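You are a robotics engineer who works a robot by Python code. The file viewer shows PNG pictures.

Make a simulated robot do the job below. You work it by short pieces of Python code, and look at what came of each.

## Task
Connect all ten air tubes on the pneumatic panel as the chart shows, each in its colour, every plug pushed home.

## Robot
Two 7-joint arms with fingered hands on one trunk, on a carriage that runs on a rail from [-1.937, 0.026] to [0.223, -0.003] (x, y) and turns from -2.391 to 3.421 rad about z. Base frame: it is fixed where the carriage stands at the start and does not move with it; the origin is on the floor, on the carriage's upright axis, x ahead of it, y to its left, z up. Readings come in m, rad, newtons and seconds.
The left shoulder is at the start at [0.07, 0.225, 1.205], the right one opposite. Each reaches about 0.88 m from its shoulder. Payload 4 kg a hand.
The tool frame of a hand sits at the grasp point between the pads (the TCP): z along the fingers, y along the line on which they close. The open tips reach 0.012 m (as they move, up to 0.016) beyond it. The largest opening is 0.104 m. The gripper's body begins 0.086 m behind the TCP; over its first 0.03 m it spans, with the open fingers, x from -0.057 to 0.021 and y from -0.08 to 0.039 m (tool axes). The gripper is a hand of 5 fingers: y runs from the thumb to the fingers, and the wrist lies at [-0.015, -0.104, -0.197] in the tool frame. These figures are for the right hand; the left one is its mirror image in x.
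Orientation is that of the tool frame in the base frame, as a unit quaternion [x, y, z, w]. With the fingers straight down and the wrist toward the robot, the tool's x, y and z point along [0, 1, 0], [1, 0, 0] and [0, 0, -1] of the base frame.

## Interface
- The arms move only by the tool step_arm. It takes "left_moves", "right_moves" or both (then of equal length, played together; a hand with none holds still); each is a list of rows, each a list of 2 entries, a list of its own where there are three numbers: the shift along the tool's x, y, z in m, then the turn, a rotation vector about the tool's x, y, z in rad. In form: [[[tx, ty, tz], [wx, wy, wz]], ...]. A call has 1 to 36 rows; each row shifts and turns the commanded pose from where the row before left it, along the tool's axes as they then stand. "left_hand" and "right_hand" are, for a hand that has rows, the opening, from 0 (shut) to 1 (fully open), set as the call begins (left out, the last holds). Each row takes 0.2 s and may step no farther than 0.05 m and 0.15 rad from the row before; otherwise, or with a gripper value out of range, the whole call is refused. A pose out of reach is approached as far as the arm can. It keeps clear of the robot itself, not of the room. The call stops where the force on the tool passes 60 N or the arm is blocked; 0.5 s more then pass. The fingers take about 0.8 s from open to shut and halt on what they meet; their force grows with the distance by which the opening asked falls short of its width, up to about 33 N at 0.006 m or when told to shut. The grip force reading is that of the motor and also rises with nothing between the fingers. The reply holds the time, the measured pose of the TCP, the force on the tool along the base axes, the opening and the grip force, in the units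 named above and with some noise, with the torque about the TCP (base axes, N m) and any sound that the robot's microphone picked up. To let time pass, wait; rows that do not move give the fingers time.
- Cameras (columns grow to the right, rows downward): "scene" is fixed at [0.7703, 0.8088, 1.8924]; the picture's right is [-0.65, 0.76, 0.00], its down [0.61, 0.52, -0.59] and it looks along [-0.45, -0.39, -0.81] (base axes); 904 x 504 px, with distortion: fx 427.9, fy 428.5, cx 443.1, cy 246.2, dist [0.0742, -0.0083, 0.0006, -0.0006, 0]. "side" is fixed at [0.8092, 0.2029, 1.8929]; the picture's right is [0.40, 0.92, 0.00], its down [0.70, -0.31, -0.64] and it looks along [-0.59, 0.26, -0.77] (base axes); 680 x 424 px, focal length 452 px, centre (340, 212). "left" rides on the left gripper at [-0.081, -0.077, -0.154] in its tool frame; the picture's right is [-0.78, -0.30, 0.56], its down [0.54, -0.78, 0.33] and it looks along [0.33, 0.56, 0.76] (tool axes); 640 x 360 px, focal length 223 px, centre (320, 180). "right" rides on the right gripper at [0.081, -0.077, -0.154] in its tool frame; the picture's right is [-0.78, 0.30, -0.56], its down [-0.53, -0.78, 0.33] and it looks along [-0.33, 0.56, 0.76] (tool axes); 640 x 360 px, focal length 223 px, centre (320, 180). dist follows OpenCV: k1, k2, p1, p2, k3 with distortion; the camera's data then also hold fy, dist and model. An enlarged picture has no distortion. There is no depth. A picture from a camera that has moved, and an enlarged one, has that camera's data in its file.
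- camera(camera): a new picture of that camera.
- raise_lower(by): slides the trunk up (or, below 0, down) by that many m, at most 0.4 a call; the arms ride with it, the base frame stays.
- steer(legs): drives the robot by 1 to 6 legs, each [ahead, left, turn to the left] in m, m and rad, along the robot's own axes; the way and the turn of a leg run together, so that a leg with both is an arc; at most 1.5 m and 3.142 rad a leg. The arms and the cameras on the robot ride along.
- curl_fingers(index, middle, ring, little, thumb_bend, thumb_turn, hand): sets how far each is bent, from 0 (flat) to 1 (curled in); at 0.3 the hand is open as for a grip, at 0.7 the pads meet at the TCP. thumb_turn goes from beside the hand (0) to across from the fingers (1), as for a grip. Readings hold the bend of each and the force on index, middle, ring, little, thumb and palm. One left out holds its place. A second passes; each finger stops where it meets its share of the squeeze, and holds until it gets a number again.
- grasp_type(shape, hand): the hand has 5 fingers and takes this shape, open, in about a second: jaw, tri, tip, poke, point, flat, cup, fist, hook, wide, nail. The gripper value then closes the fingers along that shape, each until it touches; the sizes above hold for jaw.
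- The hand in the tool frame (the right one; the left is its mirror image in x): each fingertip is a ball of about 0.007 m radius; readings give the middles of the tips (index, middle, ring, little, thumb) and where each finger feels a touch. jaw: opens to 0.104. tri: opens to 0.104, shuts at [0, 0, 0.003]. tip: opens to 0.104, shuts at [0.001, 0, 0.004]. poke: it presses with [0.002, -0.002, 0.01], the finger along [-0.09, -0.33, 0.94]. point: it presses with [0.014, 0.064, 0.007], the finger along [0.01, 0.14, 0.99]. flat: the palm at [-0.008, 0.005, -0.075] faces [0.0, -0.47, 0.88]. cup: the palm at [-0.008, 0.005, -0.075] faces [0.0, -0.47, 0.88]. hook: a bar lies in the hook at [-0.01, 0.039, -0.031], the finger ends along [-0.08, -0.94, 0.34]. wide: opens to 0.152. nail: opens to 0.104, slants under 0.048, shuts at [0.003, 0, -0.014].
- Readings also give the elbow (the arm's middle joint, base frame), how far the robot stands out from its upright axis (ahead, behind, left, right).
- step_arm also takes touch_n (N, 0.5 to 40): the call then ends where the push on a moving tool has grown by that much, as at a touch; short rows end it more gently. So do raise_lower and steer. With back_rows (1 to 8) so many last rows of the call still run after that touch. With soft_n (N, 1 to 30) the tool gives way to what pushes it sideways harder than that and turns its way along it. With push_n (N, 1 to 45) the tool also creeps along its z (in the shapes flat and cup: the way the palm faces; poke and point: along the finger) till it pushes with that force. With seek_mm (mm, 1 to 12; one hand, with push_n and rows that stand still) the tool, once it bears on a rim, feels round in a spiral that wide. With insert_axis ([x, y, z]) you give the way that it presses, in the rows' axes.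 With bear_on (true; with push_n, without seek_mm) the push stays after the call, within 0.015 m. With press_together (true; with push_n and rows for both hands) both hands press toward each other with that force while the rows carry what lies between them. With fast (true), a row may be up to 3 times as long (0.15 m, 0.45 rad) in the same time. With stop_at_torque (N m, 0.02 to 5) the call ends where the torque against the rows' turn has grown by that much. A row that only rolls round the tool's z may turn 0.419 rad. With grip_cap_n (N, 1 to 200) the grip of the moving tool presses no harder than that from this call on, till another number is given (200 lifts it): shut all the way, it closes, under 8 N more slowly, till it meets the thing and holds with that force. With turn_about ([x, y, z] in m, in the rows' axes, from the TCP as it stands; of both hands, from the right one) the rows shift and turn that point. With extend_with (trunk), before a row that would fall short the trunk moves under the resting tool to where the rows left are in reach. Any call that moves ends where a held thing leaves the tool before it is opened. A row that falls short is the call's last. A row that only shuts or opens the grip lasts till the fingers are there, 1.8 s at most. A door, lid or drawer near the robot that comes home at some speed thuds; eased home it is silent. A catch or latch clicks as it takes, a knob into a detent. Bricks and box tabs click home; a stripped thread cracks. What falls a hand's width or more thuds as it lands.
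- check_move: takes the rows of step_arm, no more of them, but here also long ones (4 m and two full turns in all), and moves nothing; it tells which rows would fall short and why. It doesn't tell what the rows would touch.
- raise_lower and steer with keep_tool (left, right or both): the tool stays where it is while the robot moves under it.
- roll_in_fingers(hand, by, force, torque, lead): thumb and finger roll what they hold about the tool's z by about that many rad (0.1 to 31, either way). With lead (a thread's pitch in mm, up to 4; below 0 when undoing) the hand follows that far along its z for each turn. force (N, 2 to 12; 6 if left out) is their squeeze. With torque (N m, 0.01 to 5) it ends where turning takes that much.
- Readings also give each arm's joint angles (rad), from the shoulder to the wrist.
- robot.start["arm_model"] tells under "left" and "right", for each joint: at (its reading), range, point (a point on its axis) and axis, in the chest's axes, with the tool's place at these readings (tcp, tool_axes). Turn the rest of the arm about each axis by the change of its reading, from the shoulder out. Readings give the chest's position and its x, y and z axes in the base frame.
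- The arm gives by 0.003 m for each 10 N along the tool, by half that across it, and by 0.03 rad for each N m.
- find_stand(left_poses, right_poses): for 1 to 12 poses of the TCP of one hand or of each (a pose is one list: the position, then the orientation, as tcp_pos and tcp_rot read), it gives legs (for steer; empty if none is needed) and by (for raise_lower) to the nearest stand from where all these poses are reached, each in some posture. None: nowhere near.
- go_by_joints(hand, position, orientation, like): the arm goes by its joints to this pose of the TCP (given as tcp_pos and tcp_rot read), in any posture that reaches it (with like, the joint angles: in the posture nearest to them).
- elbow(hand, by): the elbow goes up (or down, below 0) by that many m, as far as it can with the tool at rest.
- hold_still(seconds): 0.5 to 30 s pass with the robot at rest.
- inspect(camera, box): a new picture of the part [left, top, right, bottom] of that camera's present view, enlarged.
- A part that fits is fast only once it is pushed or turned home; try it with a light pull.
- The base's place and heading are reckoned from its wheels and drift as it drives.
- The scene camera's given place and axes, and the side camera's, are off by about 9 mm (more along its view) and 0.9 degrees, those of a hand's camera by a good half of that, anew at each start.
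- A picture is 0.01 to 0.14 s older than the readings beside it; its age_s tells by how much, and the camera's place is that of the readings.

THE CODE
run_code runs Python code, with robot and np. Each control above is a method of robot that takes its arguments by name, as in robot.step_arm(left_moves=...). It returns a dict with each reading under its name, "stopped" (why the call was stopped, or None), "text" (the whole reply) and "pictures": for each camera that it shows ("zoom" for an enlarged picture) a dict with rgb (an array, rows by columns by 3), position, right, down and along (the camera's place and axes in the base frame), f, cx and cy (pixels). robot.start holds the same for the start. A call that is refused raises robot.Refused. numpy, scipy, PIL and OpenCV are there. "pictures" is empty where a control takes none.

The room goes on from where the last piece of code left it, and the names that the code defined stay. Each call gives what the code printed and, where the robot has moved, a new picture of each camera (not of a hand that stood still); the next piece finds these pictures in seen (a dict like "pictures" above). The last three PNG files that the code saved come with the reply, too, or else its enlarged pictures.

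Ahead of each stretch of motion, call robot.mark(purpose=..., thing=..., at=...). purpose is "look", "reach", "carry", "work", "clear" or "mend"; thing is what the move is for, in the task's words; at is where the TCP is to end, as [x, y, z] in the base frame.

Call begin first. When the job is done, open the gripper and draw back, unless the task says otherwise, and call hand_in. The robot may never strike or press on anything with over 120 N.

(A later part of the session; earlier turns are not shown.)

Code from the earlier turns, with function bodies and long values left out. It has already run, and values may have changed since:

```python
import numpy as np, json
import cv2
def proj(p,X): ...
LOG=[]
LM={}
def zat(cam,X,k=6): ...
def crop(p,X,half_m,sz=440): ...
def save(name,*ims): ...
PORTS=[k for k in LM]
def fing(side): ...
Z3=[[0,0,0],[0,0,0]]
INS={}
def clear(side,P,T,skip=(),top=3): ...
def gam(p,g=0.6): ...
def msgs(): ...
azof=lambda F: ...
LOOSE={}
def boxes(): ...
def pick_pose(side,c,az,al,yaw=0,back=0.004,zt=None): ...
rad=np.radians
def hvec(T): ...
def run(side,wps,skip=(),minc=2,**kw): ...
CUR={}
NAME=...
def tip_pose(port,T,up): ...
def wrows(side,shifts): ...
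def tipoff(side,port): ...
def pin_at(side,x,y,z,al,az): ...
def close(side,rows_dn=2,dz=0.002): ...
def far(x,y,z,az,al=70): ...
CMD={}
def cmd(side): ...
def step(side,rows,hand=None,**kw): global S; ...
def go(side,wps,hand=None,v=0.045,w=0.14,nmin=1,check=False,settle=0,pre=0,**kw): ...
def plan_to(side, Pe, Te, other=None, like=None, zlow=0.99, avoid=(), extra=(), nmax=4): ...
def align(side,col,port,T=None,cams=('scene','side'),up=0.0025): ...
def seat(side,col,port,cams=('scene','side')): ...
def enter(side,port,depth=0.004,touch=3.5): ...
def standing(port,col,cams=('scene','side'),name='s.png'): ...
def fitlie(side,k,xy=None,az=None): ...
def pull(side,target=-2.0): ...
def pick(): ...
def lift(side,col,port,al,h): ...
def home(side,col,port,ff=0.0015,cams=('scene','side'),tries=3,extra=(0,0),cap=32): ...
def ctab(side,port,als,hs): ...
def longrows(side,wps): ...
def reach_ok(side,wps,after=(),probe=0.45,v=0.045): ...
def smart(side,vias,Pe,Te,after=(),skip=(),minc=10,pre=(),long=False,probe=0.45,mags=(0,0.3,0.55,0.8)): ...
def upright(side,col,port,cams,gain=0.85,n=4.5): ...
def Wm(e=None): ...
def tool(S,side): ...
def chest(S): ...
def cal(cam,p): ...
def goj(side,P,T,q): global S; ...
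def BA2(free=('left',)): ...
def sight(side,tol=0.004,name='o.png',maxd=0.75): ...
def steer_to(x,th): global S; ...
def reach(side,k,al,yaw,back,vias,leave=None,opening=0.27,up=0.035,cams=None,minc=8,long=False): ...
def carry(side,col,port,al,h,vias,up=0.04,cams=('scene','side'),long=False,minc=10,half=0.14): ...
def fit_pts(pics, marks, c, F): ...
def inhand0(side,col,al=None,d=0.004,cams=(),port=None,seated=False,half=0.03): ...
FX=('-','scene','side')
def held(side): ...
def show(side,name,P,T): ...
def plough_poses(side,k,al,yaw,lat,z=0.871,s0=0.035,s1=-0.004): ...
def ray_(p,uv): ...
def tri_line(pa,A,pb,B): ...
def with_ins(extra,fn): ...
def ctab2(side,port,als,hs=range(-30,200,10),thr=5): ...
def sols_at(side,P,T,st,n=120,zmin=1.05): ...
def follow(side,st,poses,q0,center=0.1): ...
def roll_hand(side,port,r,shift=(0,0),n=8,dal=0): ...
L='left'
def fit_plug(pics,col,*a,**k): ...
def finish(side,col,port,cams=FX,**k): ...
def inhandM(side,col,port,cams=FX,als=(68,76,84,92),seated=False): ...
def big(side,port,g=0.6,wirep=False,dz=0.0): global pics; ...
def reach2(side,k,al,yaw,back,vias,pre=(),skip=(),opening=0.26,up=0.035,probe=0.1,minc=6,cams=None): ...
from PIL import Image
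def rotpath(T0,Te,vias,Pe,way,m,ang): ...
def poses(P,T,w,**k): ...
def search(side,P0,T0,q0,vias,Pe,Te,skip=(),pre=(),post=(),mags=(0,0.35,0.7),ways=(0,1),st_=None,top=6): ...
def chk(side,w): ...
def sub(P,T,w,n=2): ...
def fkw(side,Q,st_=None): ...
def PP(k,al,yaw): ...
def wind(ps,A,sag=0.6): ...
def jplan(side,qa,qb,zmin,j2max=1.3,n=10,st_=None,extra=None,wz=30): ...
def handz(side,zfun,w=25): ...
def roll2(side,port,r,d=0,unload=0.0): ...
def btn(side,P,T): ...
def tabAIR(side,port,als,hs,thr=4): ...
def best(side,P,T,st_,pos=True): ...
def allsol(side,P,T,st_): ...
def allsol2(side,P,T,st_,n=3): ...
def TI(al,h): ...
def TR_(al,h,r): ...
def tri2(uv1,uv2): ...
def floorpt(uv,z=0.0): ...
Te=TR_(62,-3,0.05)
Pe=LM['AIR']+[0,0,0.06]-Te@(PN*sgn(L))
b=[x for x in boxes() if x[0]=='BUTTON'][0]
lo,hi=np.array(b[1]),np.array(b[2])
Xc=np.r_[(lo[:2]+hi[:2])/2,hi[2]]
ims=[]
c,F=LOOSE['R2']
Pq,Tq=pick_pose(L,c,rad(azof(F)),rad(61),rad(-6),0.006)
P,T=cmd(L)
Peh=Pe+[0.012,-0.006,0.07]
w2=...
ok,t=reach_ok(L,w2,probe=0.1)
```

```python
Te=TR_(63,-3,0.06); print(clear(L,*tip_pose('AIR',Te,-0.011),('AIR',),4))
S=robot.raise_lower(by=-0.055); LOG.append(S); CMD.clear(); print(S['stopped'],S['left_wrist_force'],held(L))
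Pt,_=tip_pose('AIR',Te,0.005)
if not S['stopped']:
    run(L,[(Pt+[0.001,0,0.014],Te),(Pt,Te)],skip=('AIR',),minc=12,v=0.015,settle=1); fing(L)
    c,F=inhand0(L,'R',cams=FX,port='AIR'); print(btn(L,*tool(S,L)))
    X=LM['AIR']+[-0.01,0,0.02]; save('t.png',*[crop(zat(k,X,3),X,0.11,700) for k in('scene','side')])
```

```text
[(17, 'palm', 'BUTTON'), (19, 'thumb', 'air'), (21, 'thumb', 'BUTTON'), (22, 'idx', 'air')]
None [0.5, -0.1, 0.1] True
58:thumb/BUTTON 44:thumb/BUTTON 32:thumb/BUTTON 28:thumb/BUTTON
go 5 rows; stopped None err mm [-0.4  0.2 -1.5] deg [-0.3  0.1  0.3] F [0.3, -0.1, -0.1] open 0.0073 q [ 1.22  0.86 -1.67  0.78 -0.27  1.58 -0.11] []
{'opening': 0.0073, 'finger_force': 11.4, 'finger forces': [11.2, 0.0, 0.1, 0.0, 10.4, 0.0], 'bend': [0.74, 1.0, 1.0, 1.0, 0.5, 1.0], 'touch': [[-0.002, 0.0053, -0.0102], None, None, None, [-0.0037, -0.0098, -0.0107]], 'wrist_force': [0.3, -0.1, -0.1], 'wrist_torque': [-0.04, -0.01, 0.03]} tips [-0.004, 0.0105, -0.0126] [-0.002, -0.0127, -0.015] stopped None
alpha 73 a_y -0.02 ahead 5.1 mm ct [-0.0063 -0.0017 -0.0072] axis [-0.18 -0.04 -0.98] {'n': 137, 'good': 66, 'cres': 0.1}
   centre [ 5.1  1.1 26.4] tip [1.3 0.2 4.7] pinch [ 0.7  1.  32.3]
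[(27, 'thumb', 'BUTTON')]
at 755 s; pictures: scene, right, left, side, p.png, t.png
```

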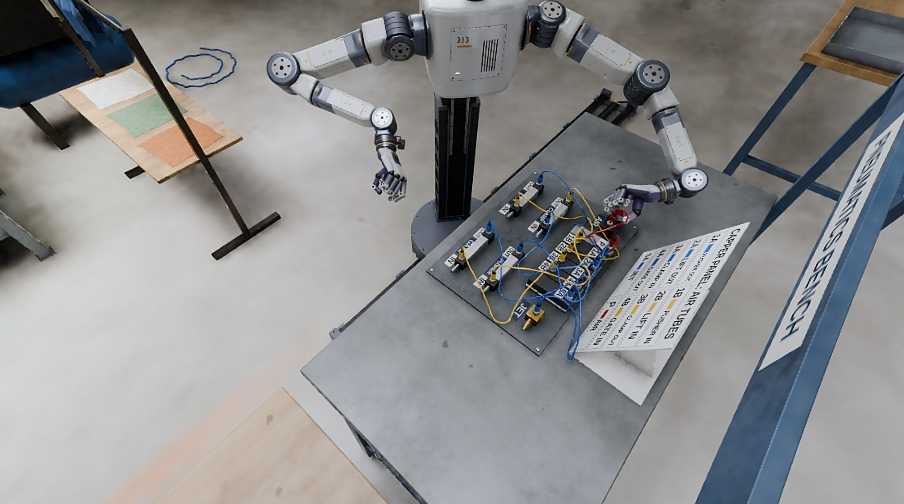

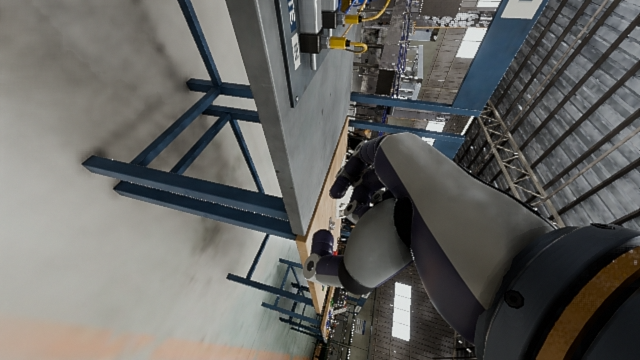

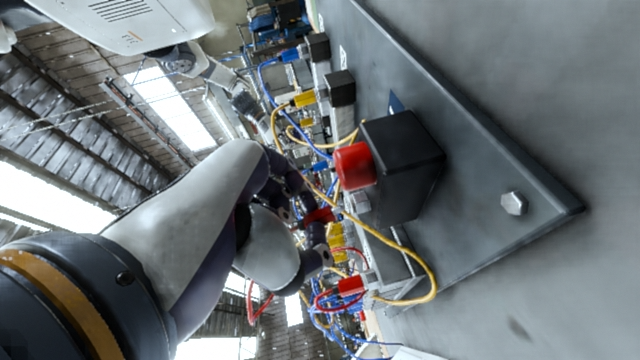

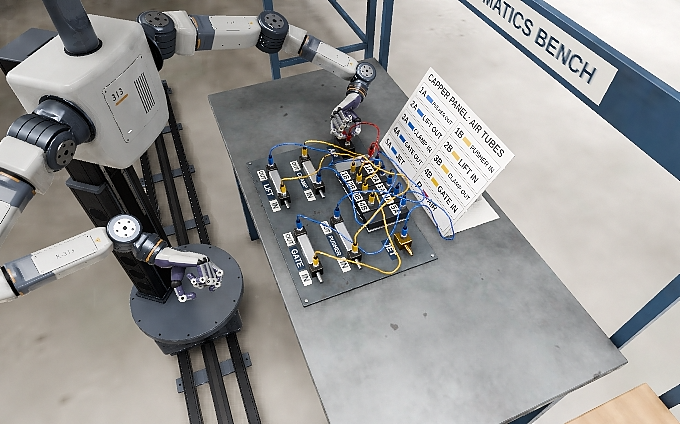

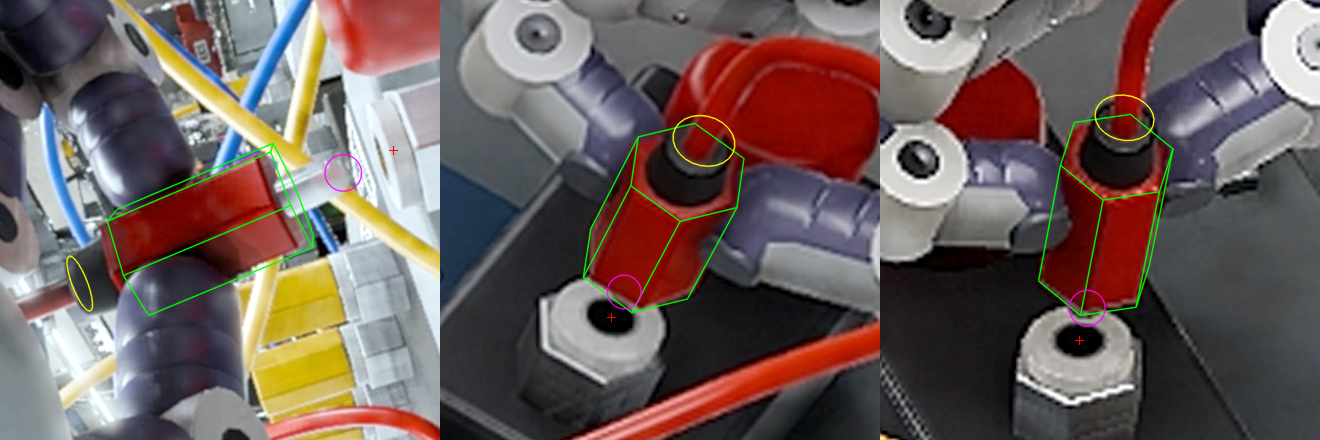

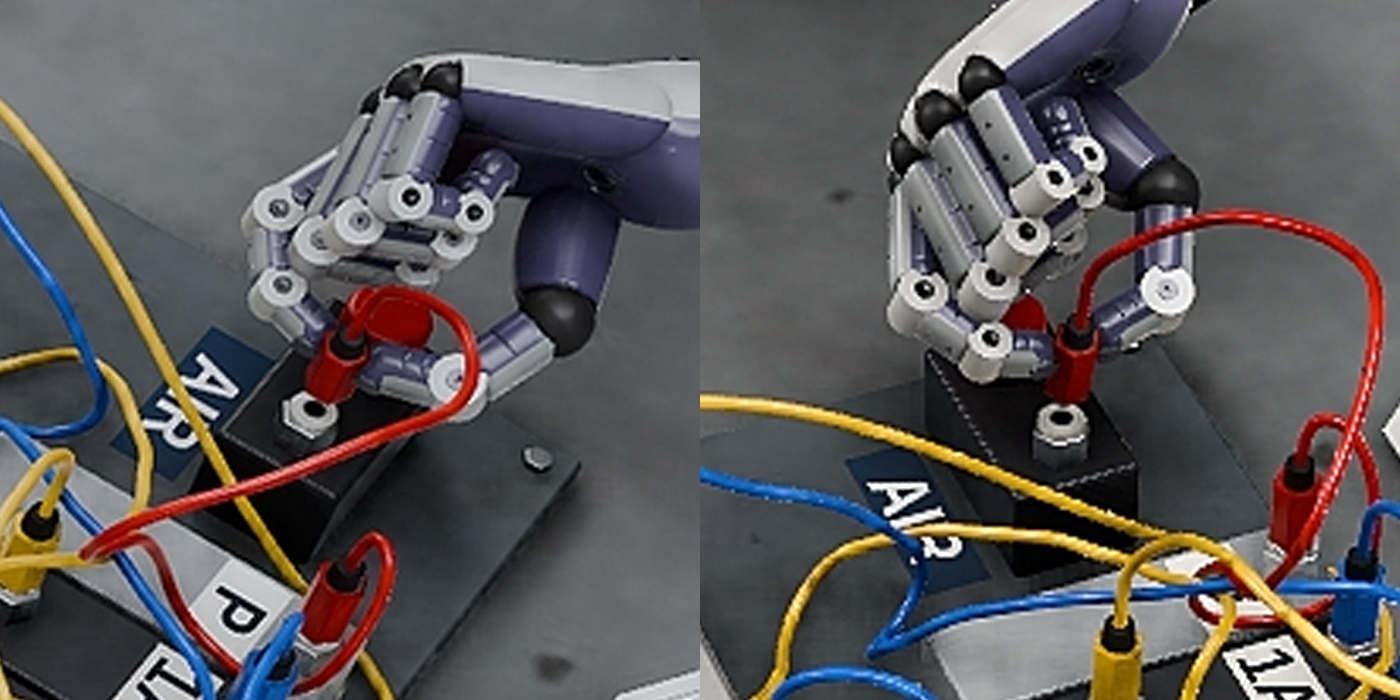

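```python
robot.mark(purpose='work',thing='red plug into port AIR',at=(tool(S,L)[0]-[0.005,0,0.015]).round(3).tolist())
enter(L,'AIR'); c,F=inhand0(L,'R',cams=FX,port='AIR'); t=tipoff(L,'AIR')
if t[2]<-0.0012 and np.hypot(*t[:2])<0.003:
    c,F=upright(L,'R','AIR',FX,gain=1.05,n=5); fing(L); print(clear(L,*tool(S,L),('AIR',),3))
```

```text
enter None tip [ 0.9 -0.  -0.9] F [1.6, -0.3, 2.8] [11.8, 0.1, 0.0, 0.0, 10.4, 0.0]
alpha 73 a_y -0.02 ahead 5.9 mm ct [-0.0068 -0.0017 -0.0062] axis [-0.18 -0.03 -0.98] {'n': 134, 'good': 70, 'cres': 0.2}
   centre [ 5.4  0.7 19.9] tip [ 1.5  0.  -1.8] pinch [ 0.3  0.7 26.7]
upright [-6.8 -0.9  0. ] None [5.1, 2.2, 5.1]
alpha 67 a_y -0.04 ahead 6.6 mm ct [-0.0058 -0.0005 -0.007 ] axis [-0.06 -0.01 -1.  ] {'n': 123, 'good': 70, 'cres': 0.0}
   centre [ 2.5 -0.4 19.3] tip [ 1.1 -0.6 -2.7] pinch [-2.2  1.4 26.1]
{'opening': 0.0063, 'finger_force': 24.2, 'finger forces': [20.8, 0.0, 0.0, 0.0, 27.7, 0.0], 'bend': [0.74, 1.0, 1.0, 1.0, 0.5, 1.0], 'touch': [[-0.0013, 0.005, -0.0093], None, None, None, [-0.003, -0.0097, -0.0089]], 'wrist_force': [5.1, 2.2, 5.1], 'wrist_torque': [0.05, -0.06, -0.04]} tips [-0.0028, 0.0101, -0.0133] [-0.0008, -0.0133, -0.0154] stopped None
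[(20, 'thumb', 'BUTTON'), (22, 'idx', 'BUTTON'), (24, 'palm', 'BUTTON')]
at 758 s; pictures: scene, left, side, p.png
```

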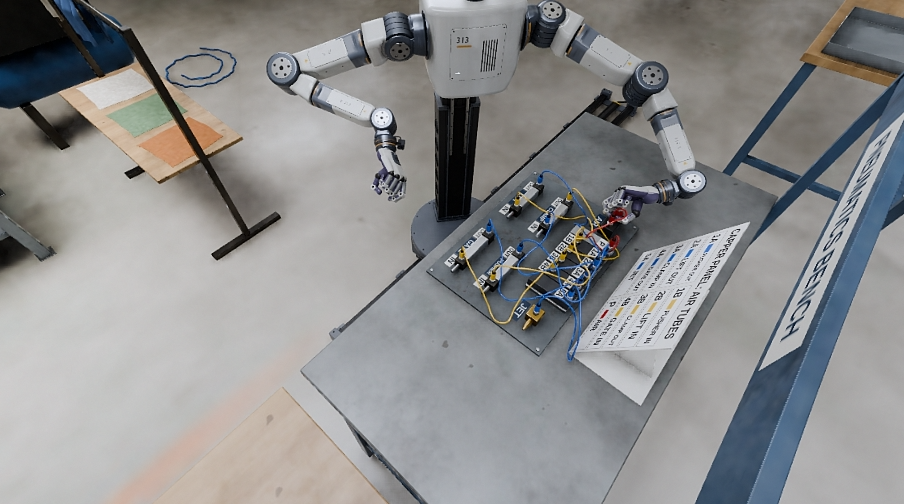

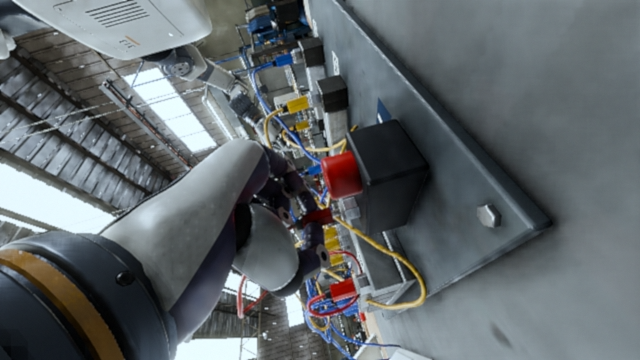

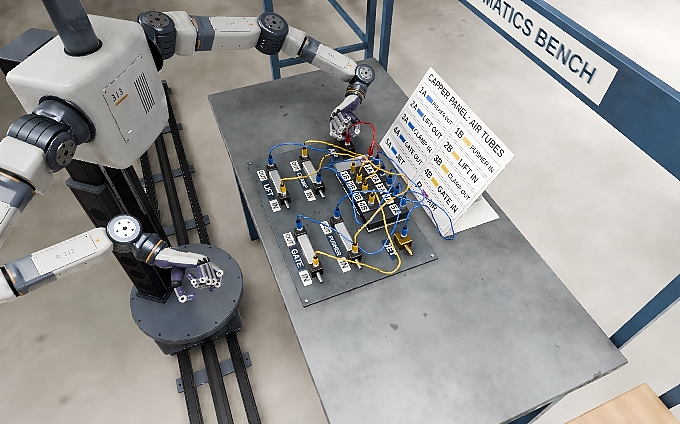

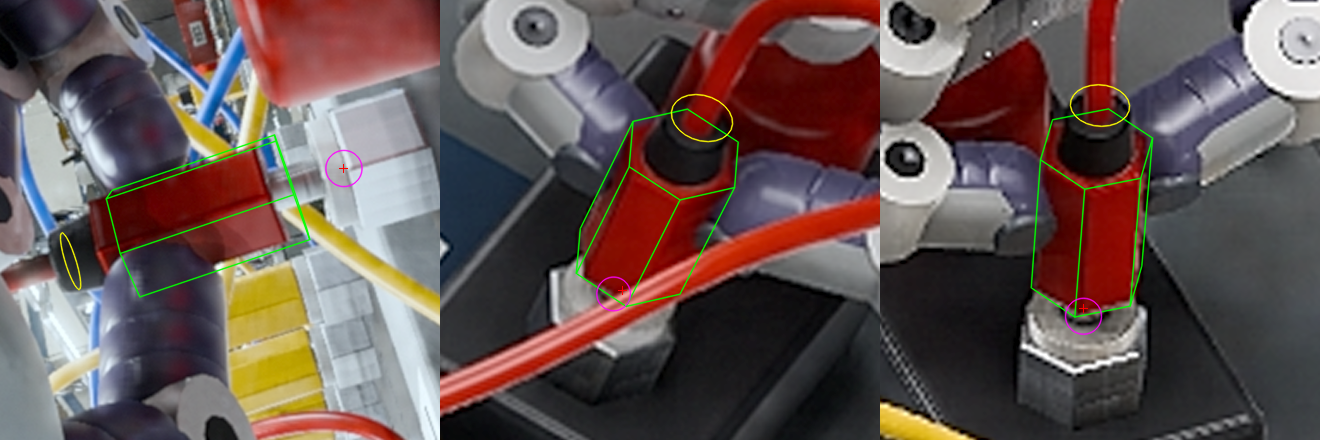

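```python
P,T=tool(S,L); f=np.array(S['left_wrist_force']); s=np.r_[-T[:2,1]*0.0015+f[:2]/8e3,0]; print(s,btn(L,P+s-[0,0,0.012],T))
step(L,[Z3]+wrows(L,[s/3+[0,0,-0.002]]*3+[[0,0,-0.002]]*3)+[Z3]*2,hand=0,grip_cap_n=32); CMD.pop(L,None); print(msgs()); fing(L)
c,F=inhand0(L,'R',cams=FX,port='AIR',seated=True); print(btn(L,*tool(S,L)))
```

```text
[0.0007 0.0018 0.    ] [(12, 'palm', 'BUTTON')]
['heard: snap']
{'opening': 0.0054, 'finger_force': 31.6, 'finger forces': [31.0, 0.0, 0.0, 0.0, 30.7, 0.0], 'bend': [0.74, 1.0, 1.0, 1.0, 0.5, 1.0], 'touch': [[-0.0011, 0.0061, -0.0092], None, None, None, [-0.0024, -0.0077, -0.0107]], 'wrist_force': [3.6, 0.4, 12.6], 'wrist_torque': [0.02, 0.05, -0.01]} tips [-0.0028, 0.0101, -0.0133] [0.0011, -0.012, -0.015] stopped None
alpha 67 a_y -0.06 ahead 6.0 mm ct [-0.0044 -0.0002 -0.0068] axis [-0.06  0.   -1.  ] {'n': 133, 'good': 85, 'cres': -0.1}
   centre [ 1.6  0.2 12.8] tip [ 0.1  0.3 -9.2] pinch [-3.3  1.6 19.1]
[(15, 'thumb', 'BUTTON')]
at 760 s; pictures: scene, left, side, p.png
```

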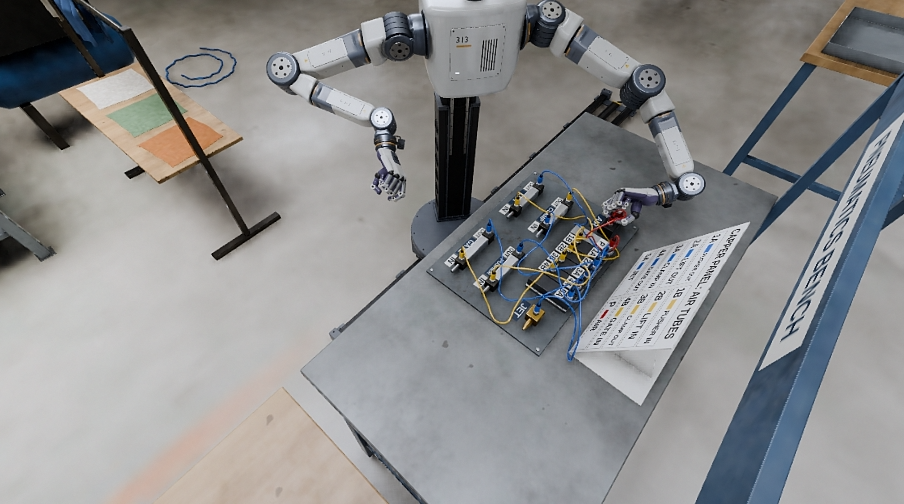

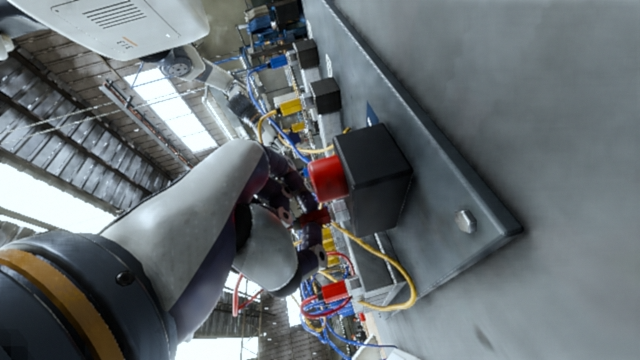

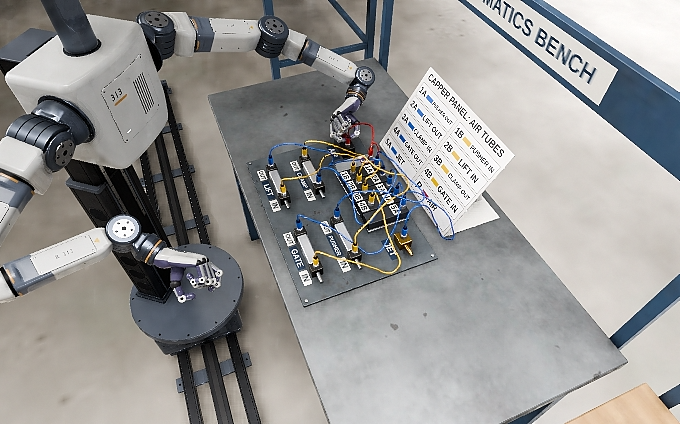

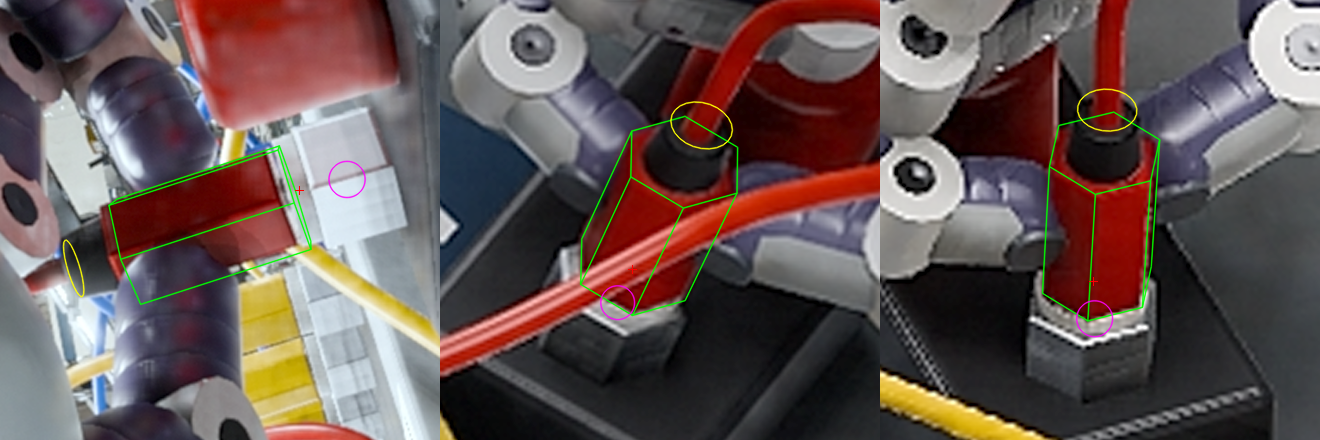

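```python
pull(L)
if S['left_wrist_force'][2]>0: step(L,wrows(L,[[0,0,0.0012]])+[Z3]*2); print(S['left_wrist_force'])
inhand0(L,'R',cams=FX,port='AIR',seated=True); INS['AIR']='R'; LOOSE.pop('R2',None); big(L,'AIR',dz=0.008)
```

```text
pull [ 3.6  0.4 12.6] [ 0.9 -0.3  2.4] [0.5, -1.3, -0.6] k 1943 pinch rose -1.1
alpha 67 a_y -0.05 ahead 5.0 mm ct [-0.005  -0.0004 -0.0078] axis [-0.08 -0.01 -1.  ] {'n': 131, 'good': 90, 'cres': 0.2}
   centre [ 1.7  0.5 12.8] tip [-0.   0.3 -9.1] pinch [-2.1  1.4 18. ]
at 762 s; pictures: scene, side, p.png
```

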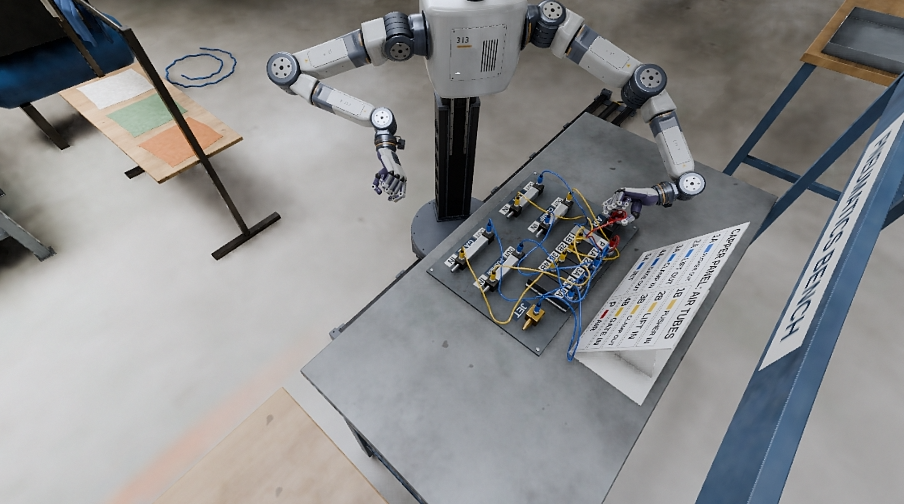

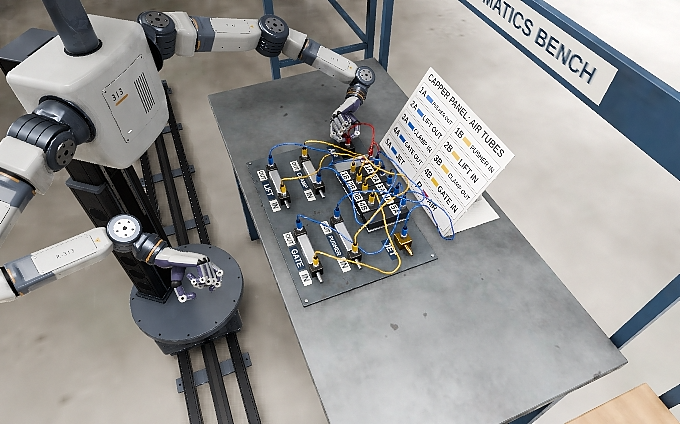

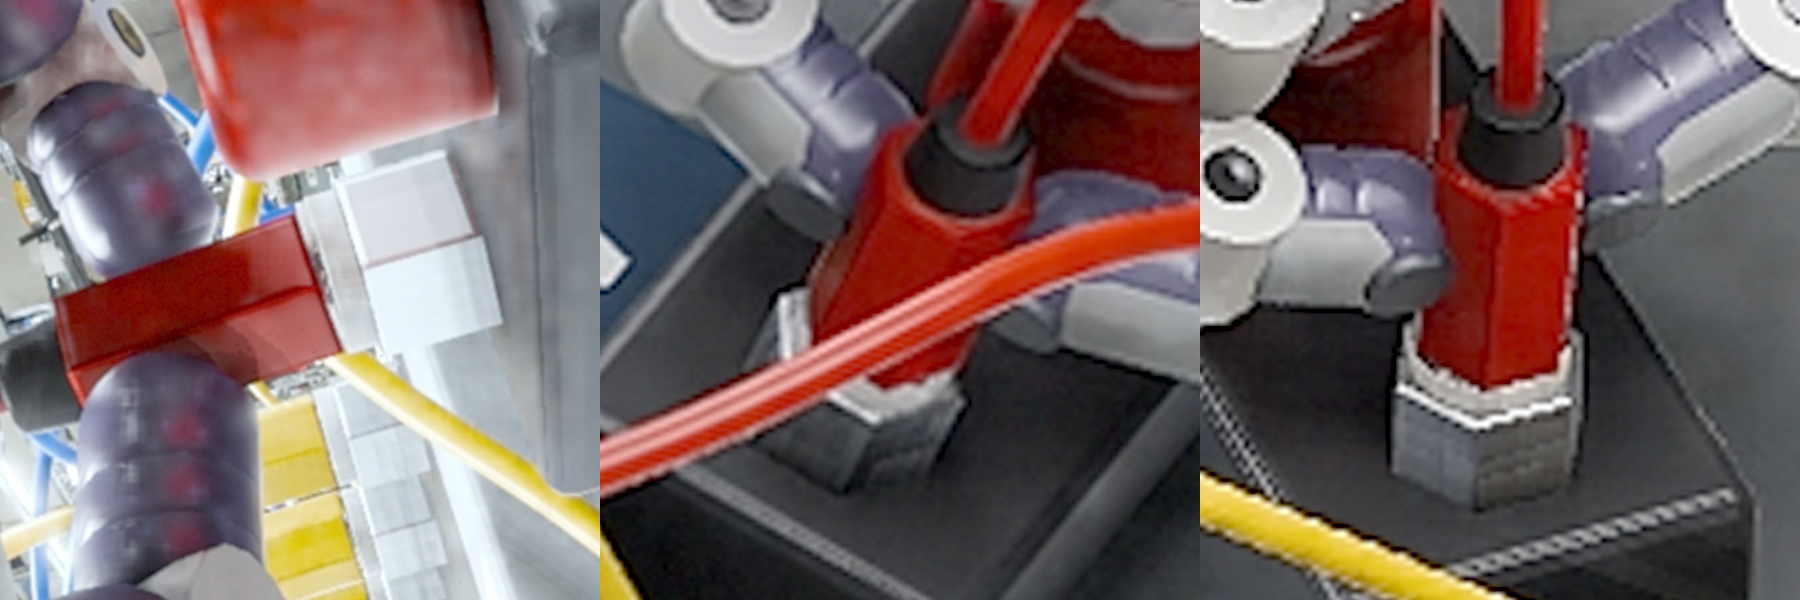

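```python
step(L,wrows(L,[[0,0,0.001]])+[Z3]*2); print(S['left_wrist_force'],S.get('left_mean force')); c,F=inhand0(L,'R',cams=FX,port='AIR',seated=True)
if c[2]-LM['AIR'][2]<0.0134:
    P,T=tool(S,L)
    ret=[(P+[-0.010,0,0.012],T),(P+[-0.035,0,0.045],T),(P+[-0.10,-0.01,0.11],T),(P+[-0.17,-0.04,0.20],T)]
    robot.mark(purpose='clear',thing='plug in port AIR',at=ret[-1][0].round(3).tolist())
    ok=run(L,ret[:2],skip=('AIR*',),minc=10,hand=0.27,pre=2,v=0.02)
    X=LM['AIR']+[0.0,0,0.04]; save('t.png',*[crop(zat(k,X,3),X,0.13,700) for k in('scene','side')])
    standing('AIR','R')
```

```text
[3.7, -2.9, -1.2] [3.1, -2.02, -2.2]
alpha 66 a_y -0.04 ahead 5.2 mm ct [-0.0054 -0.0004 -0.0076] axis [-0.06 -0.01 -1.  ] {'n': 134, 'good': 79, 'cres': 0.1}
   centre [ 1.5  0.6 12.6] tip [ 0.2  0.3 -9.4] pinch [-2.1  2.5 18. ]
14:thumb/BUTTON 22:thumb/BUTTON 37:thumb/BUTTON 43:thumb/BUTTON
go 6 rows; stopped None err mm [-0.   0.9  0.3] deg [0. 0. 0.] F [0.6, 0.2, -0.5] open 0.0288 q [ 1.24  0.99 -1.65  0.9  -0.29  1.61 -0.08] []
AIR centre [ 1.1  0.1 12.7] [-0.06 -0.03 -1.  ] {'n': 127, 'good': 69, 'cres': 0.0}
at 765 s; pictures: scene, left, side, p.png, t.png, s.png
```

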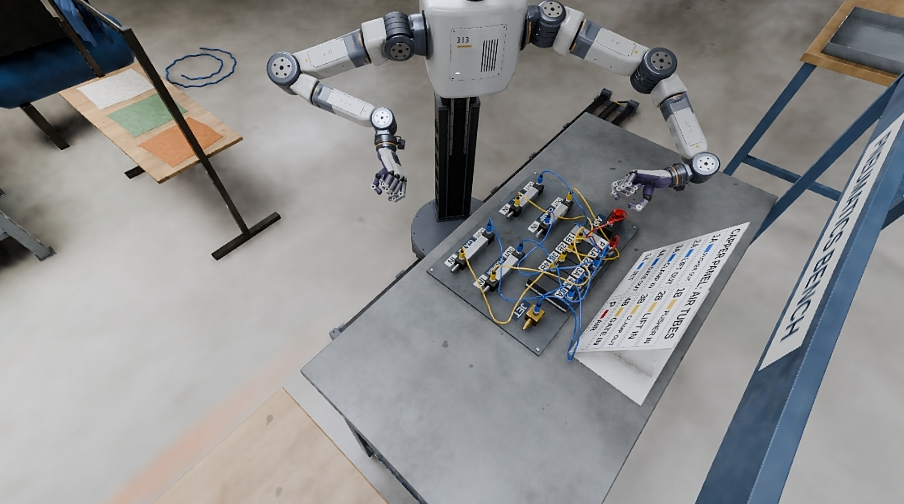

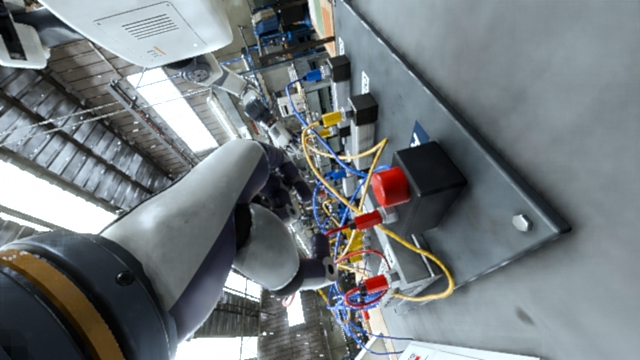

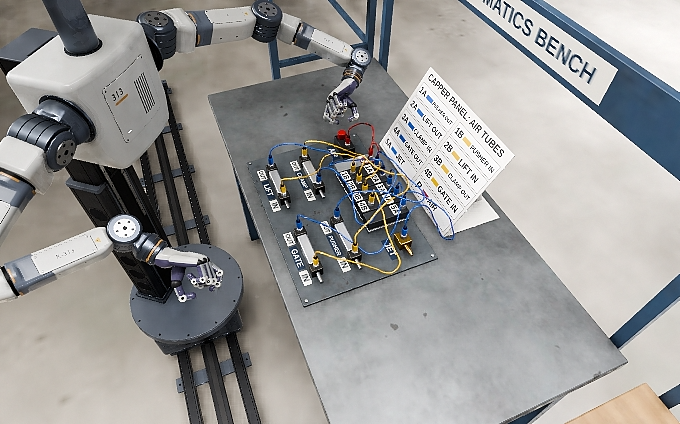

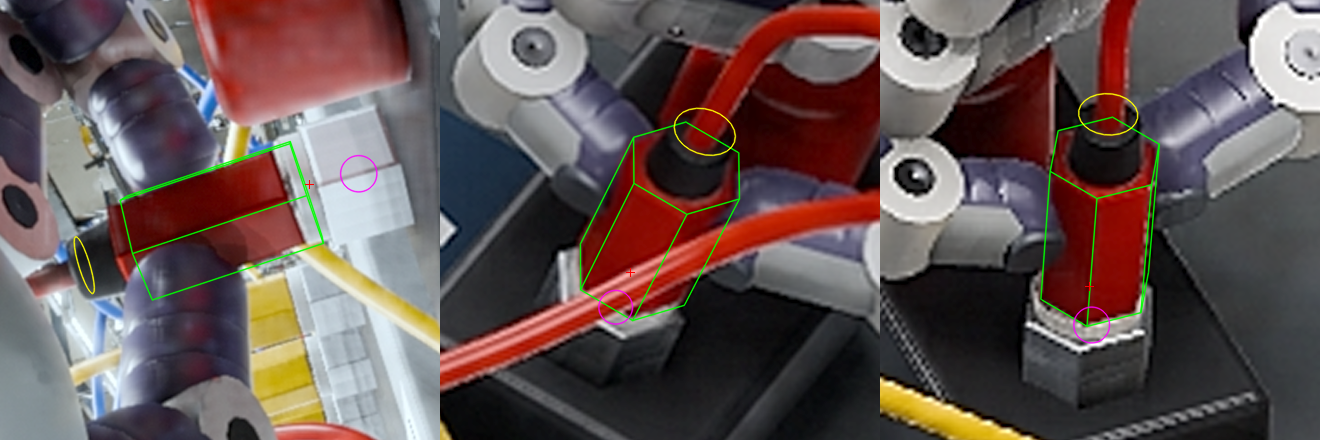

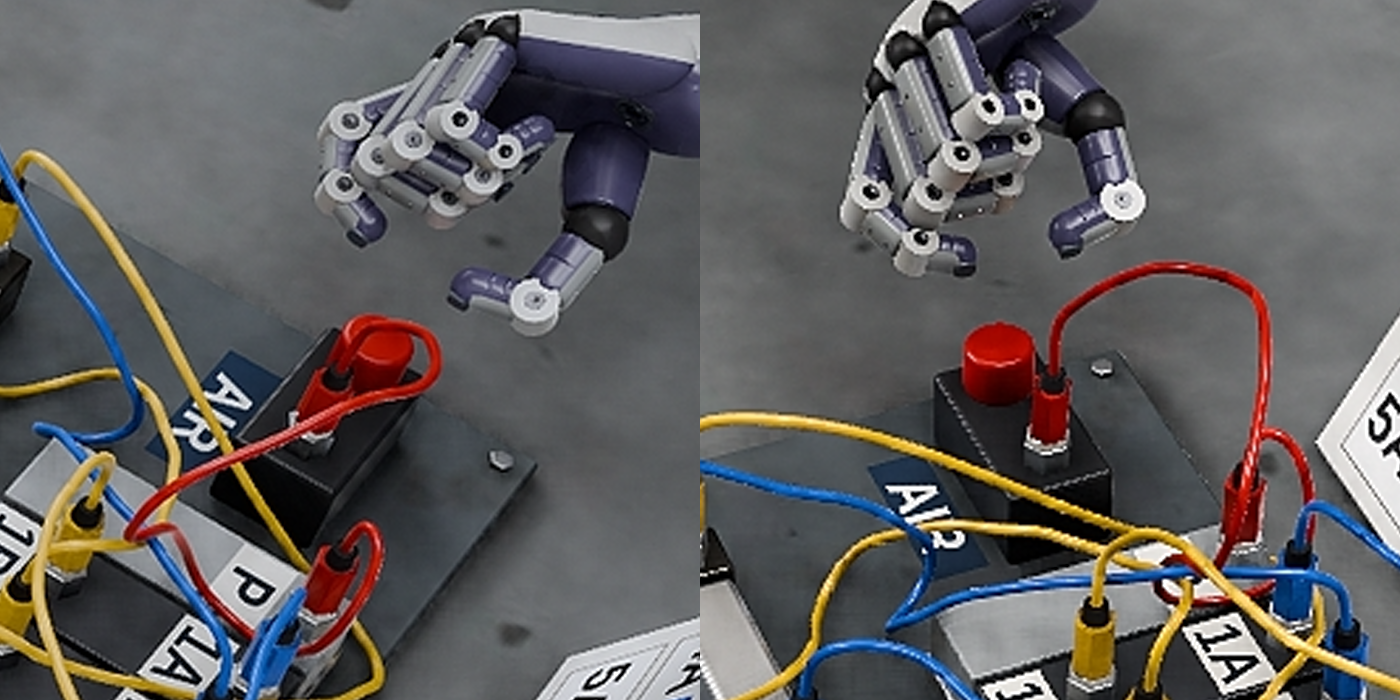

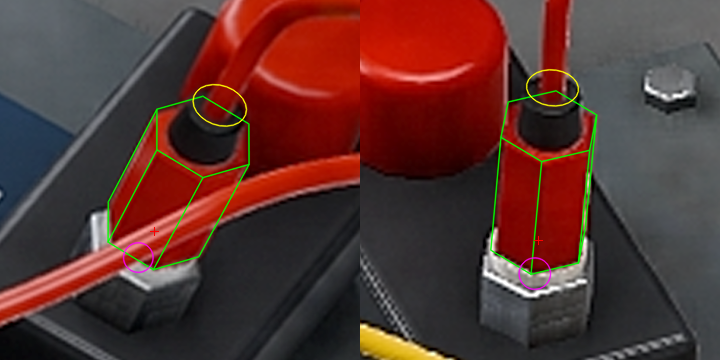

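```python
tiles=[]
for k in PORTS:
    if k not in INS: print('free',k); continue
    ims=standing(k,INS[k],name=None); t=np.hstack([np.asarray(i['rgb'] if isinstance(i,dict) else i) for i in ims]); t=cv2.resize(t,(480,240)); cv2.putText(t,NAME.get(k,k),(5,20),0,0.6,(255,255,0),2); tiles.append(t)
print(len(tiles))
while len(tiles)%4: tiles.append(np.zeros_like(tiles[0]))
Image.fromarray(np.vstack([np.hstack(tiles[i:i+4]) for i in range(0,len(tiles),4)])).save('a.png')
save('t.png',*[gam(crop(zat(L,LM[k]+[0,0,0.008],5),LM[k]+[0,0,0.008],0.025,450),0.7) for k in ('AIR','P','CO','LO')])
```

```text
A1 centre [-0.2  0.2 11.8] [-0.02 -0.01 -1.  ] {'n': 133, 'good': 62, 'cres': 0.3}
A2 centre [-0.4 -0.9 12.3] [-0.    0.05 -1.  ] {'n': 113, 'good': 72, 'cres': 0.3}
A3 centre [-0.6  0.4 11.8] [ 0.01 -0.02 -1.  ] {'n': 133, 'good': 93, 'cres': 0.3}
A4 centre [ 0.4  0.1 12. ] [-0.04 -0.02 -1.  ] {'n': 116, 'good': 71, 'cres': 0.3}
A5 centre [ 0.3 -0.  12. ] [-0.03  0.02 -1.  ] {'n': 116, 'good': 88, 'cres': 0.2}
AIR centre [ 1.1  0.1 12.7] [-0.06 -0.03 -1.  ] {'n': 128, 'good': 72, 'cres': 0.0}
B1 centre [-0.1  0.3 11.7] [-0.01 -0.   -1.  ] {'n': 136, 'good': 104, 'cres': -0.1}
B2 centre [ 0.4  0.3 12. ] [-0.01 -0.02 -1.  ] {'n': 139, 'good': 81, 'cres': 0.2}
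B3 centre [-0.  -0.4 12.2] [ 0.    0.02 -1.  ] {'n': 135, 'good': 85, 'cres': 0.0}
B4 centre [ 0.5  0.3 12.1] [-0.03 -0.01 -1.  ] {'n': 111, 'good': 69, 'cres': 0.2}
CI centre [ 0.9  0.8 13.1] [-0.02 -0.05 -1.  ] {'n': 140, 'good': 108, 'cres': -0.0}
CO centre [ 0.6  0.6 12.3] [-0.02 -0.04 -1.  ] {'n': 145, 'good': 116, 'cres': 0.1}
GI centre [-0.3  0.5 11.9] [ 0.03 -0.02 -1.  ] {'n': 143, 'good': 81, 'cres': -0.1}
GO centre [-0.6 -0.9 12.4] [ 0.03  0.06 -1.  ] {'n': 143, 'good': 134, 'cres': 0.2}
JET centre [-0.3  0.  12.2] [ 0.01  0.   -1.  ] {'n': 144, 'good': 111, 'cres': 0.4}
LI centre [ 0.8 -0.6 12.6] [-0.01  0.04 -1.  ] {'n': 151, 'good': 124, 'cres': -0.0}
LO centre [ 0.1  0.7 12.3] [ 0.   -0.03 -1.  ] {'n': 155, 'good': 137, 'cres': -0.2}
P centre [ 0.6 -0.1 12.7] [-0.03 -0.01 -1.  ] {'n': 121, 'good': 81, 'cres': 0.1}
PI centre [-0.2  0.1 12.2] [ 0.02 -0.   -1.  ] {'n': 144, 'good': 103, 'cres': 0.1}
PO centre [ 0.1  0.7 12.6] [ 0.01 -0.04 -1.  ] {'n': 146, 'good': 127, 'cres': 0.2}
20
at 765 s; pictures: a.png, t.png
```

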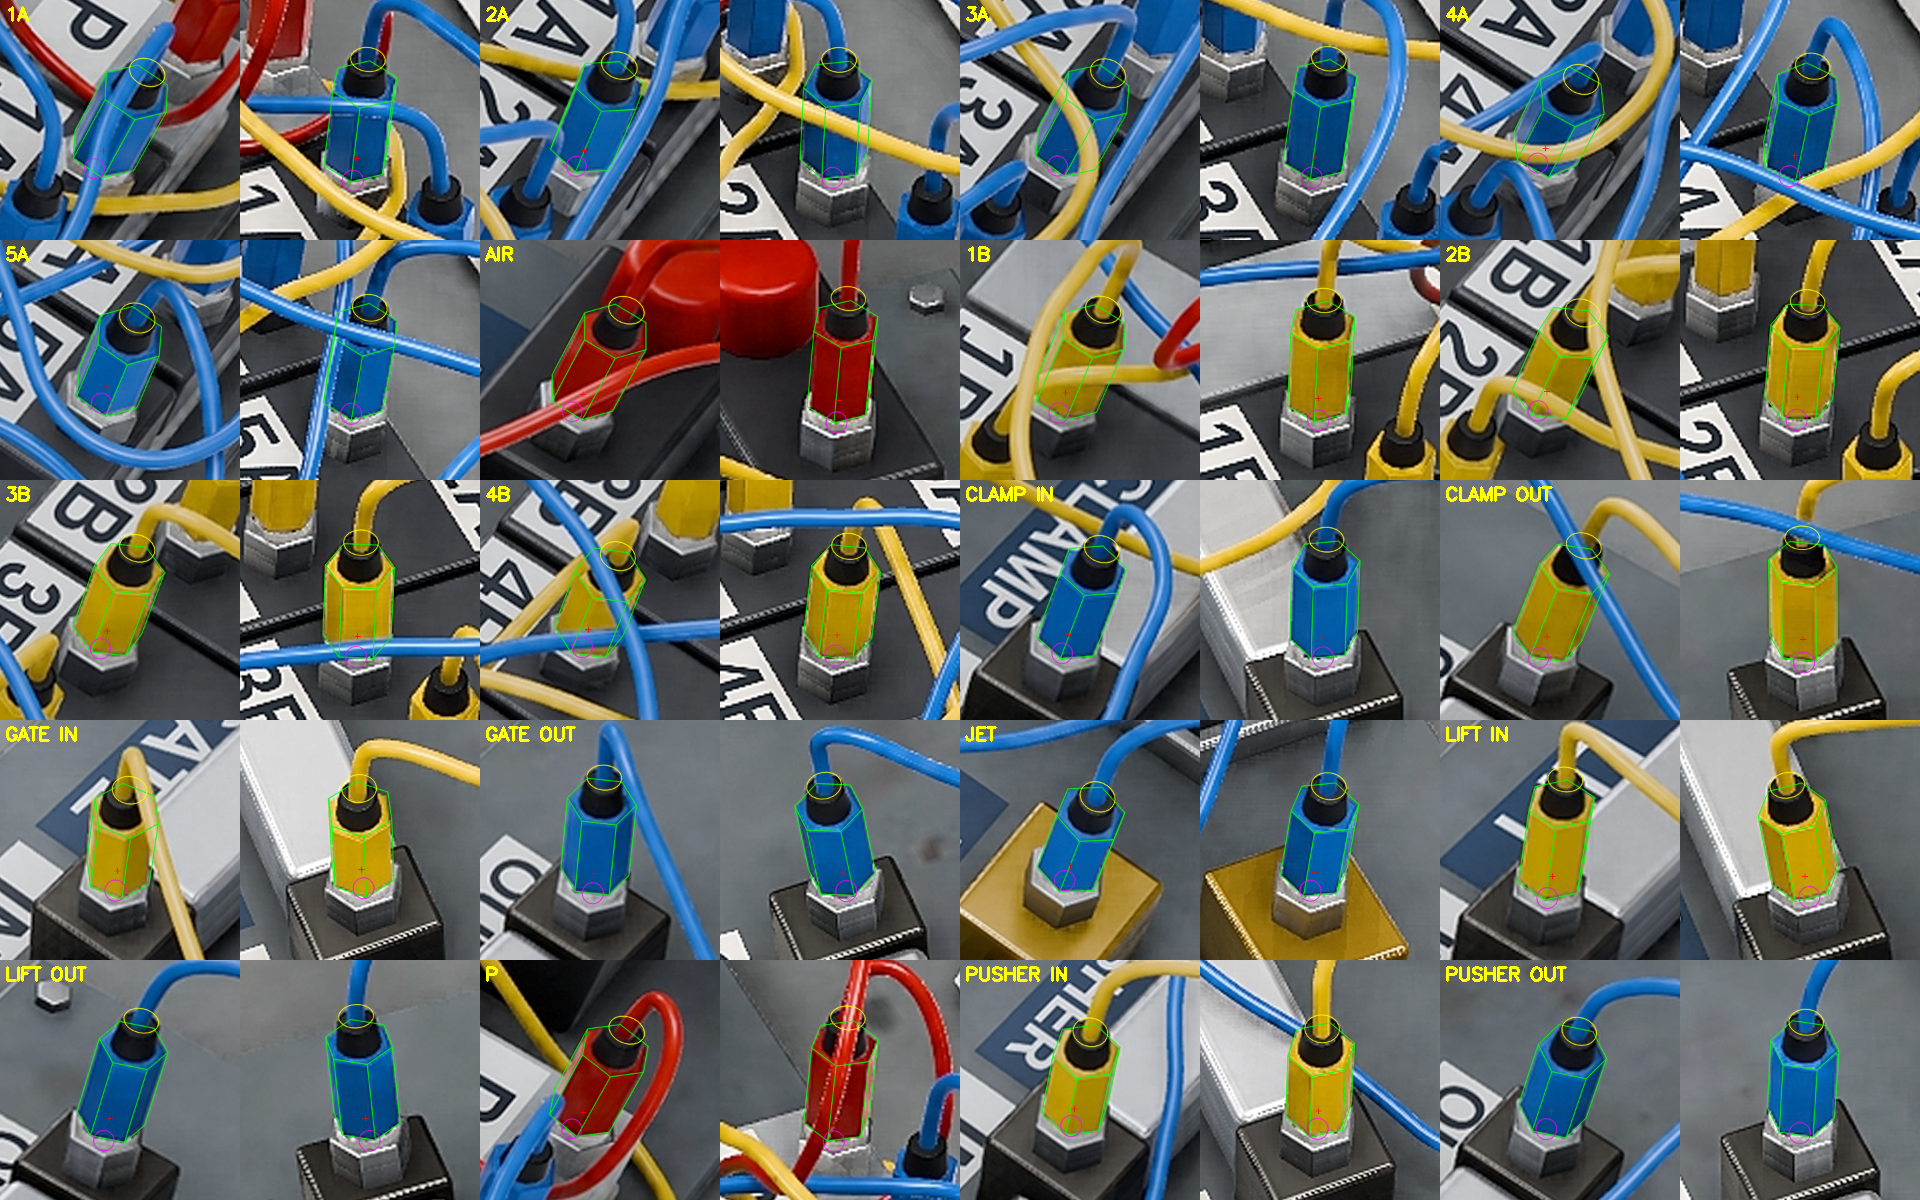

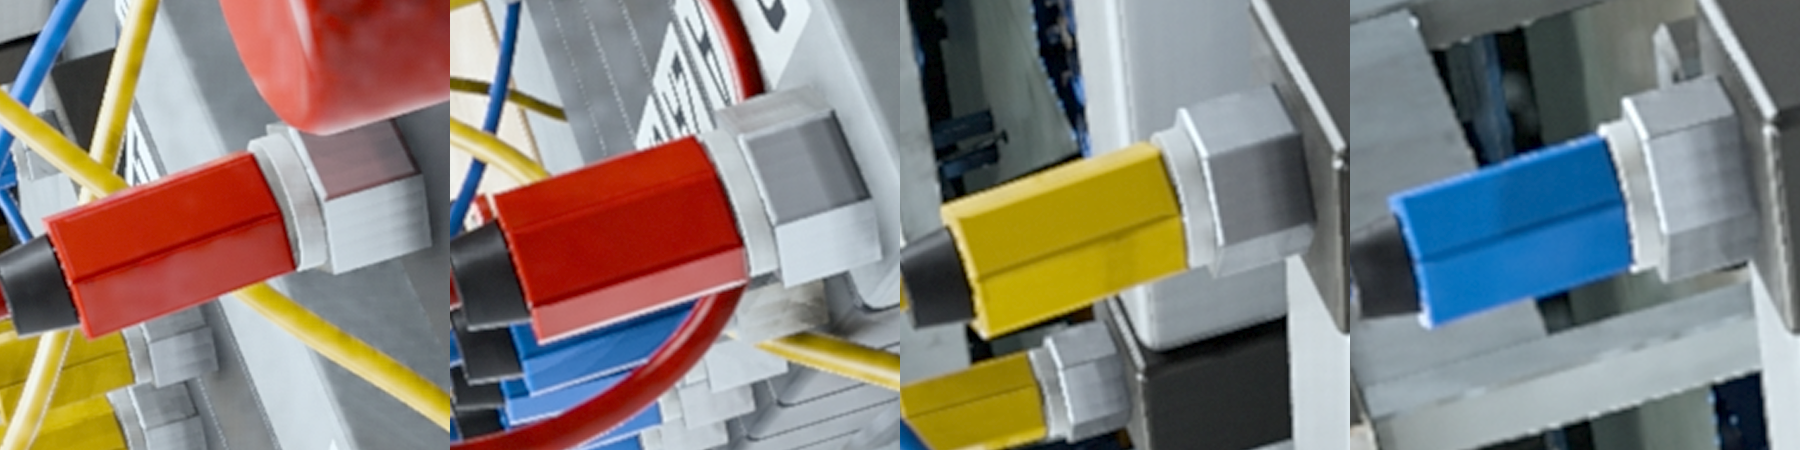

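```python
ims=[]
for cam in (L,'right'):
    row=[]
    for k in ('CI','LI','PO','GO'):
        try:
            X=LM[k]+[0,0,0.006]; row.append(np.asarray(gam(crop(zat(cam,X,6),X,0.028,450),0.7)['rgb']))
        except Exception as e: print(cam,k,str(e)[:80]); row.append(np.zeros((450,450,3),np.uint8))
    ims.append(np.hstack(row))
Image.fromarray(np.vstack(ims)).save('a.png')
z=robot.inspect(camera='side',box=[370,55,530,245])['pictures']['zoom']['rgb']; Image.fromarray(z).save('b.png')
X=np.array([0.02,0.6,0.93]); save('t.png',*[crop(zat(k,X,2),X,0.3,1000) for k in('scene','side')])
```

```text
at 765 s; pictures: a.png, b.png, t.png
```

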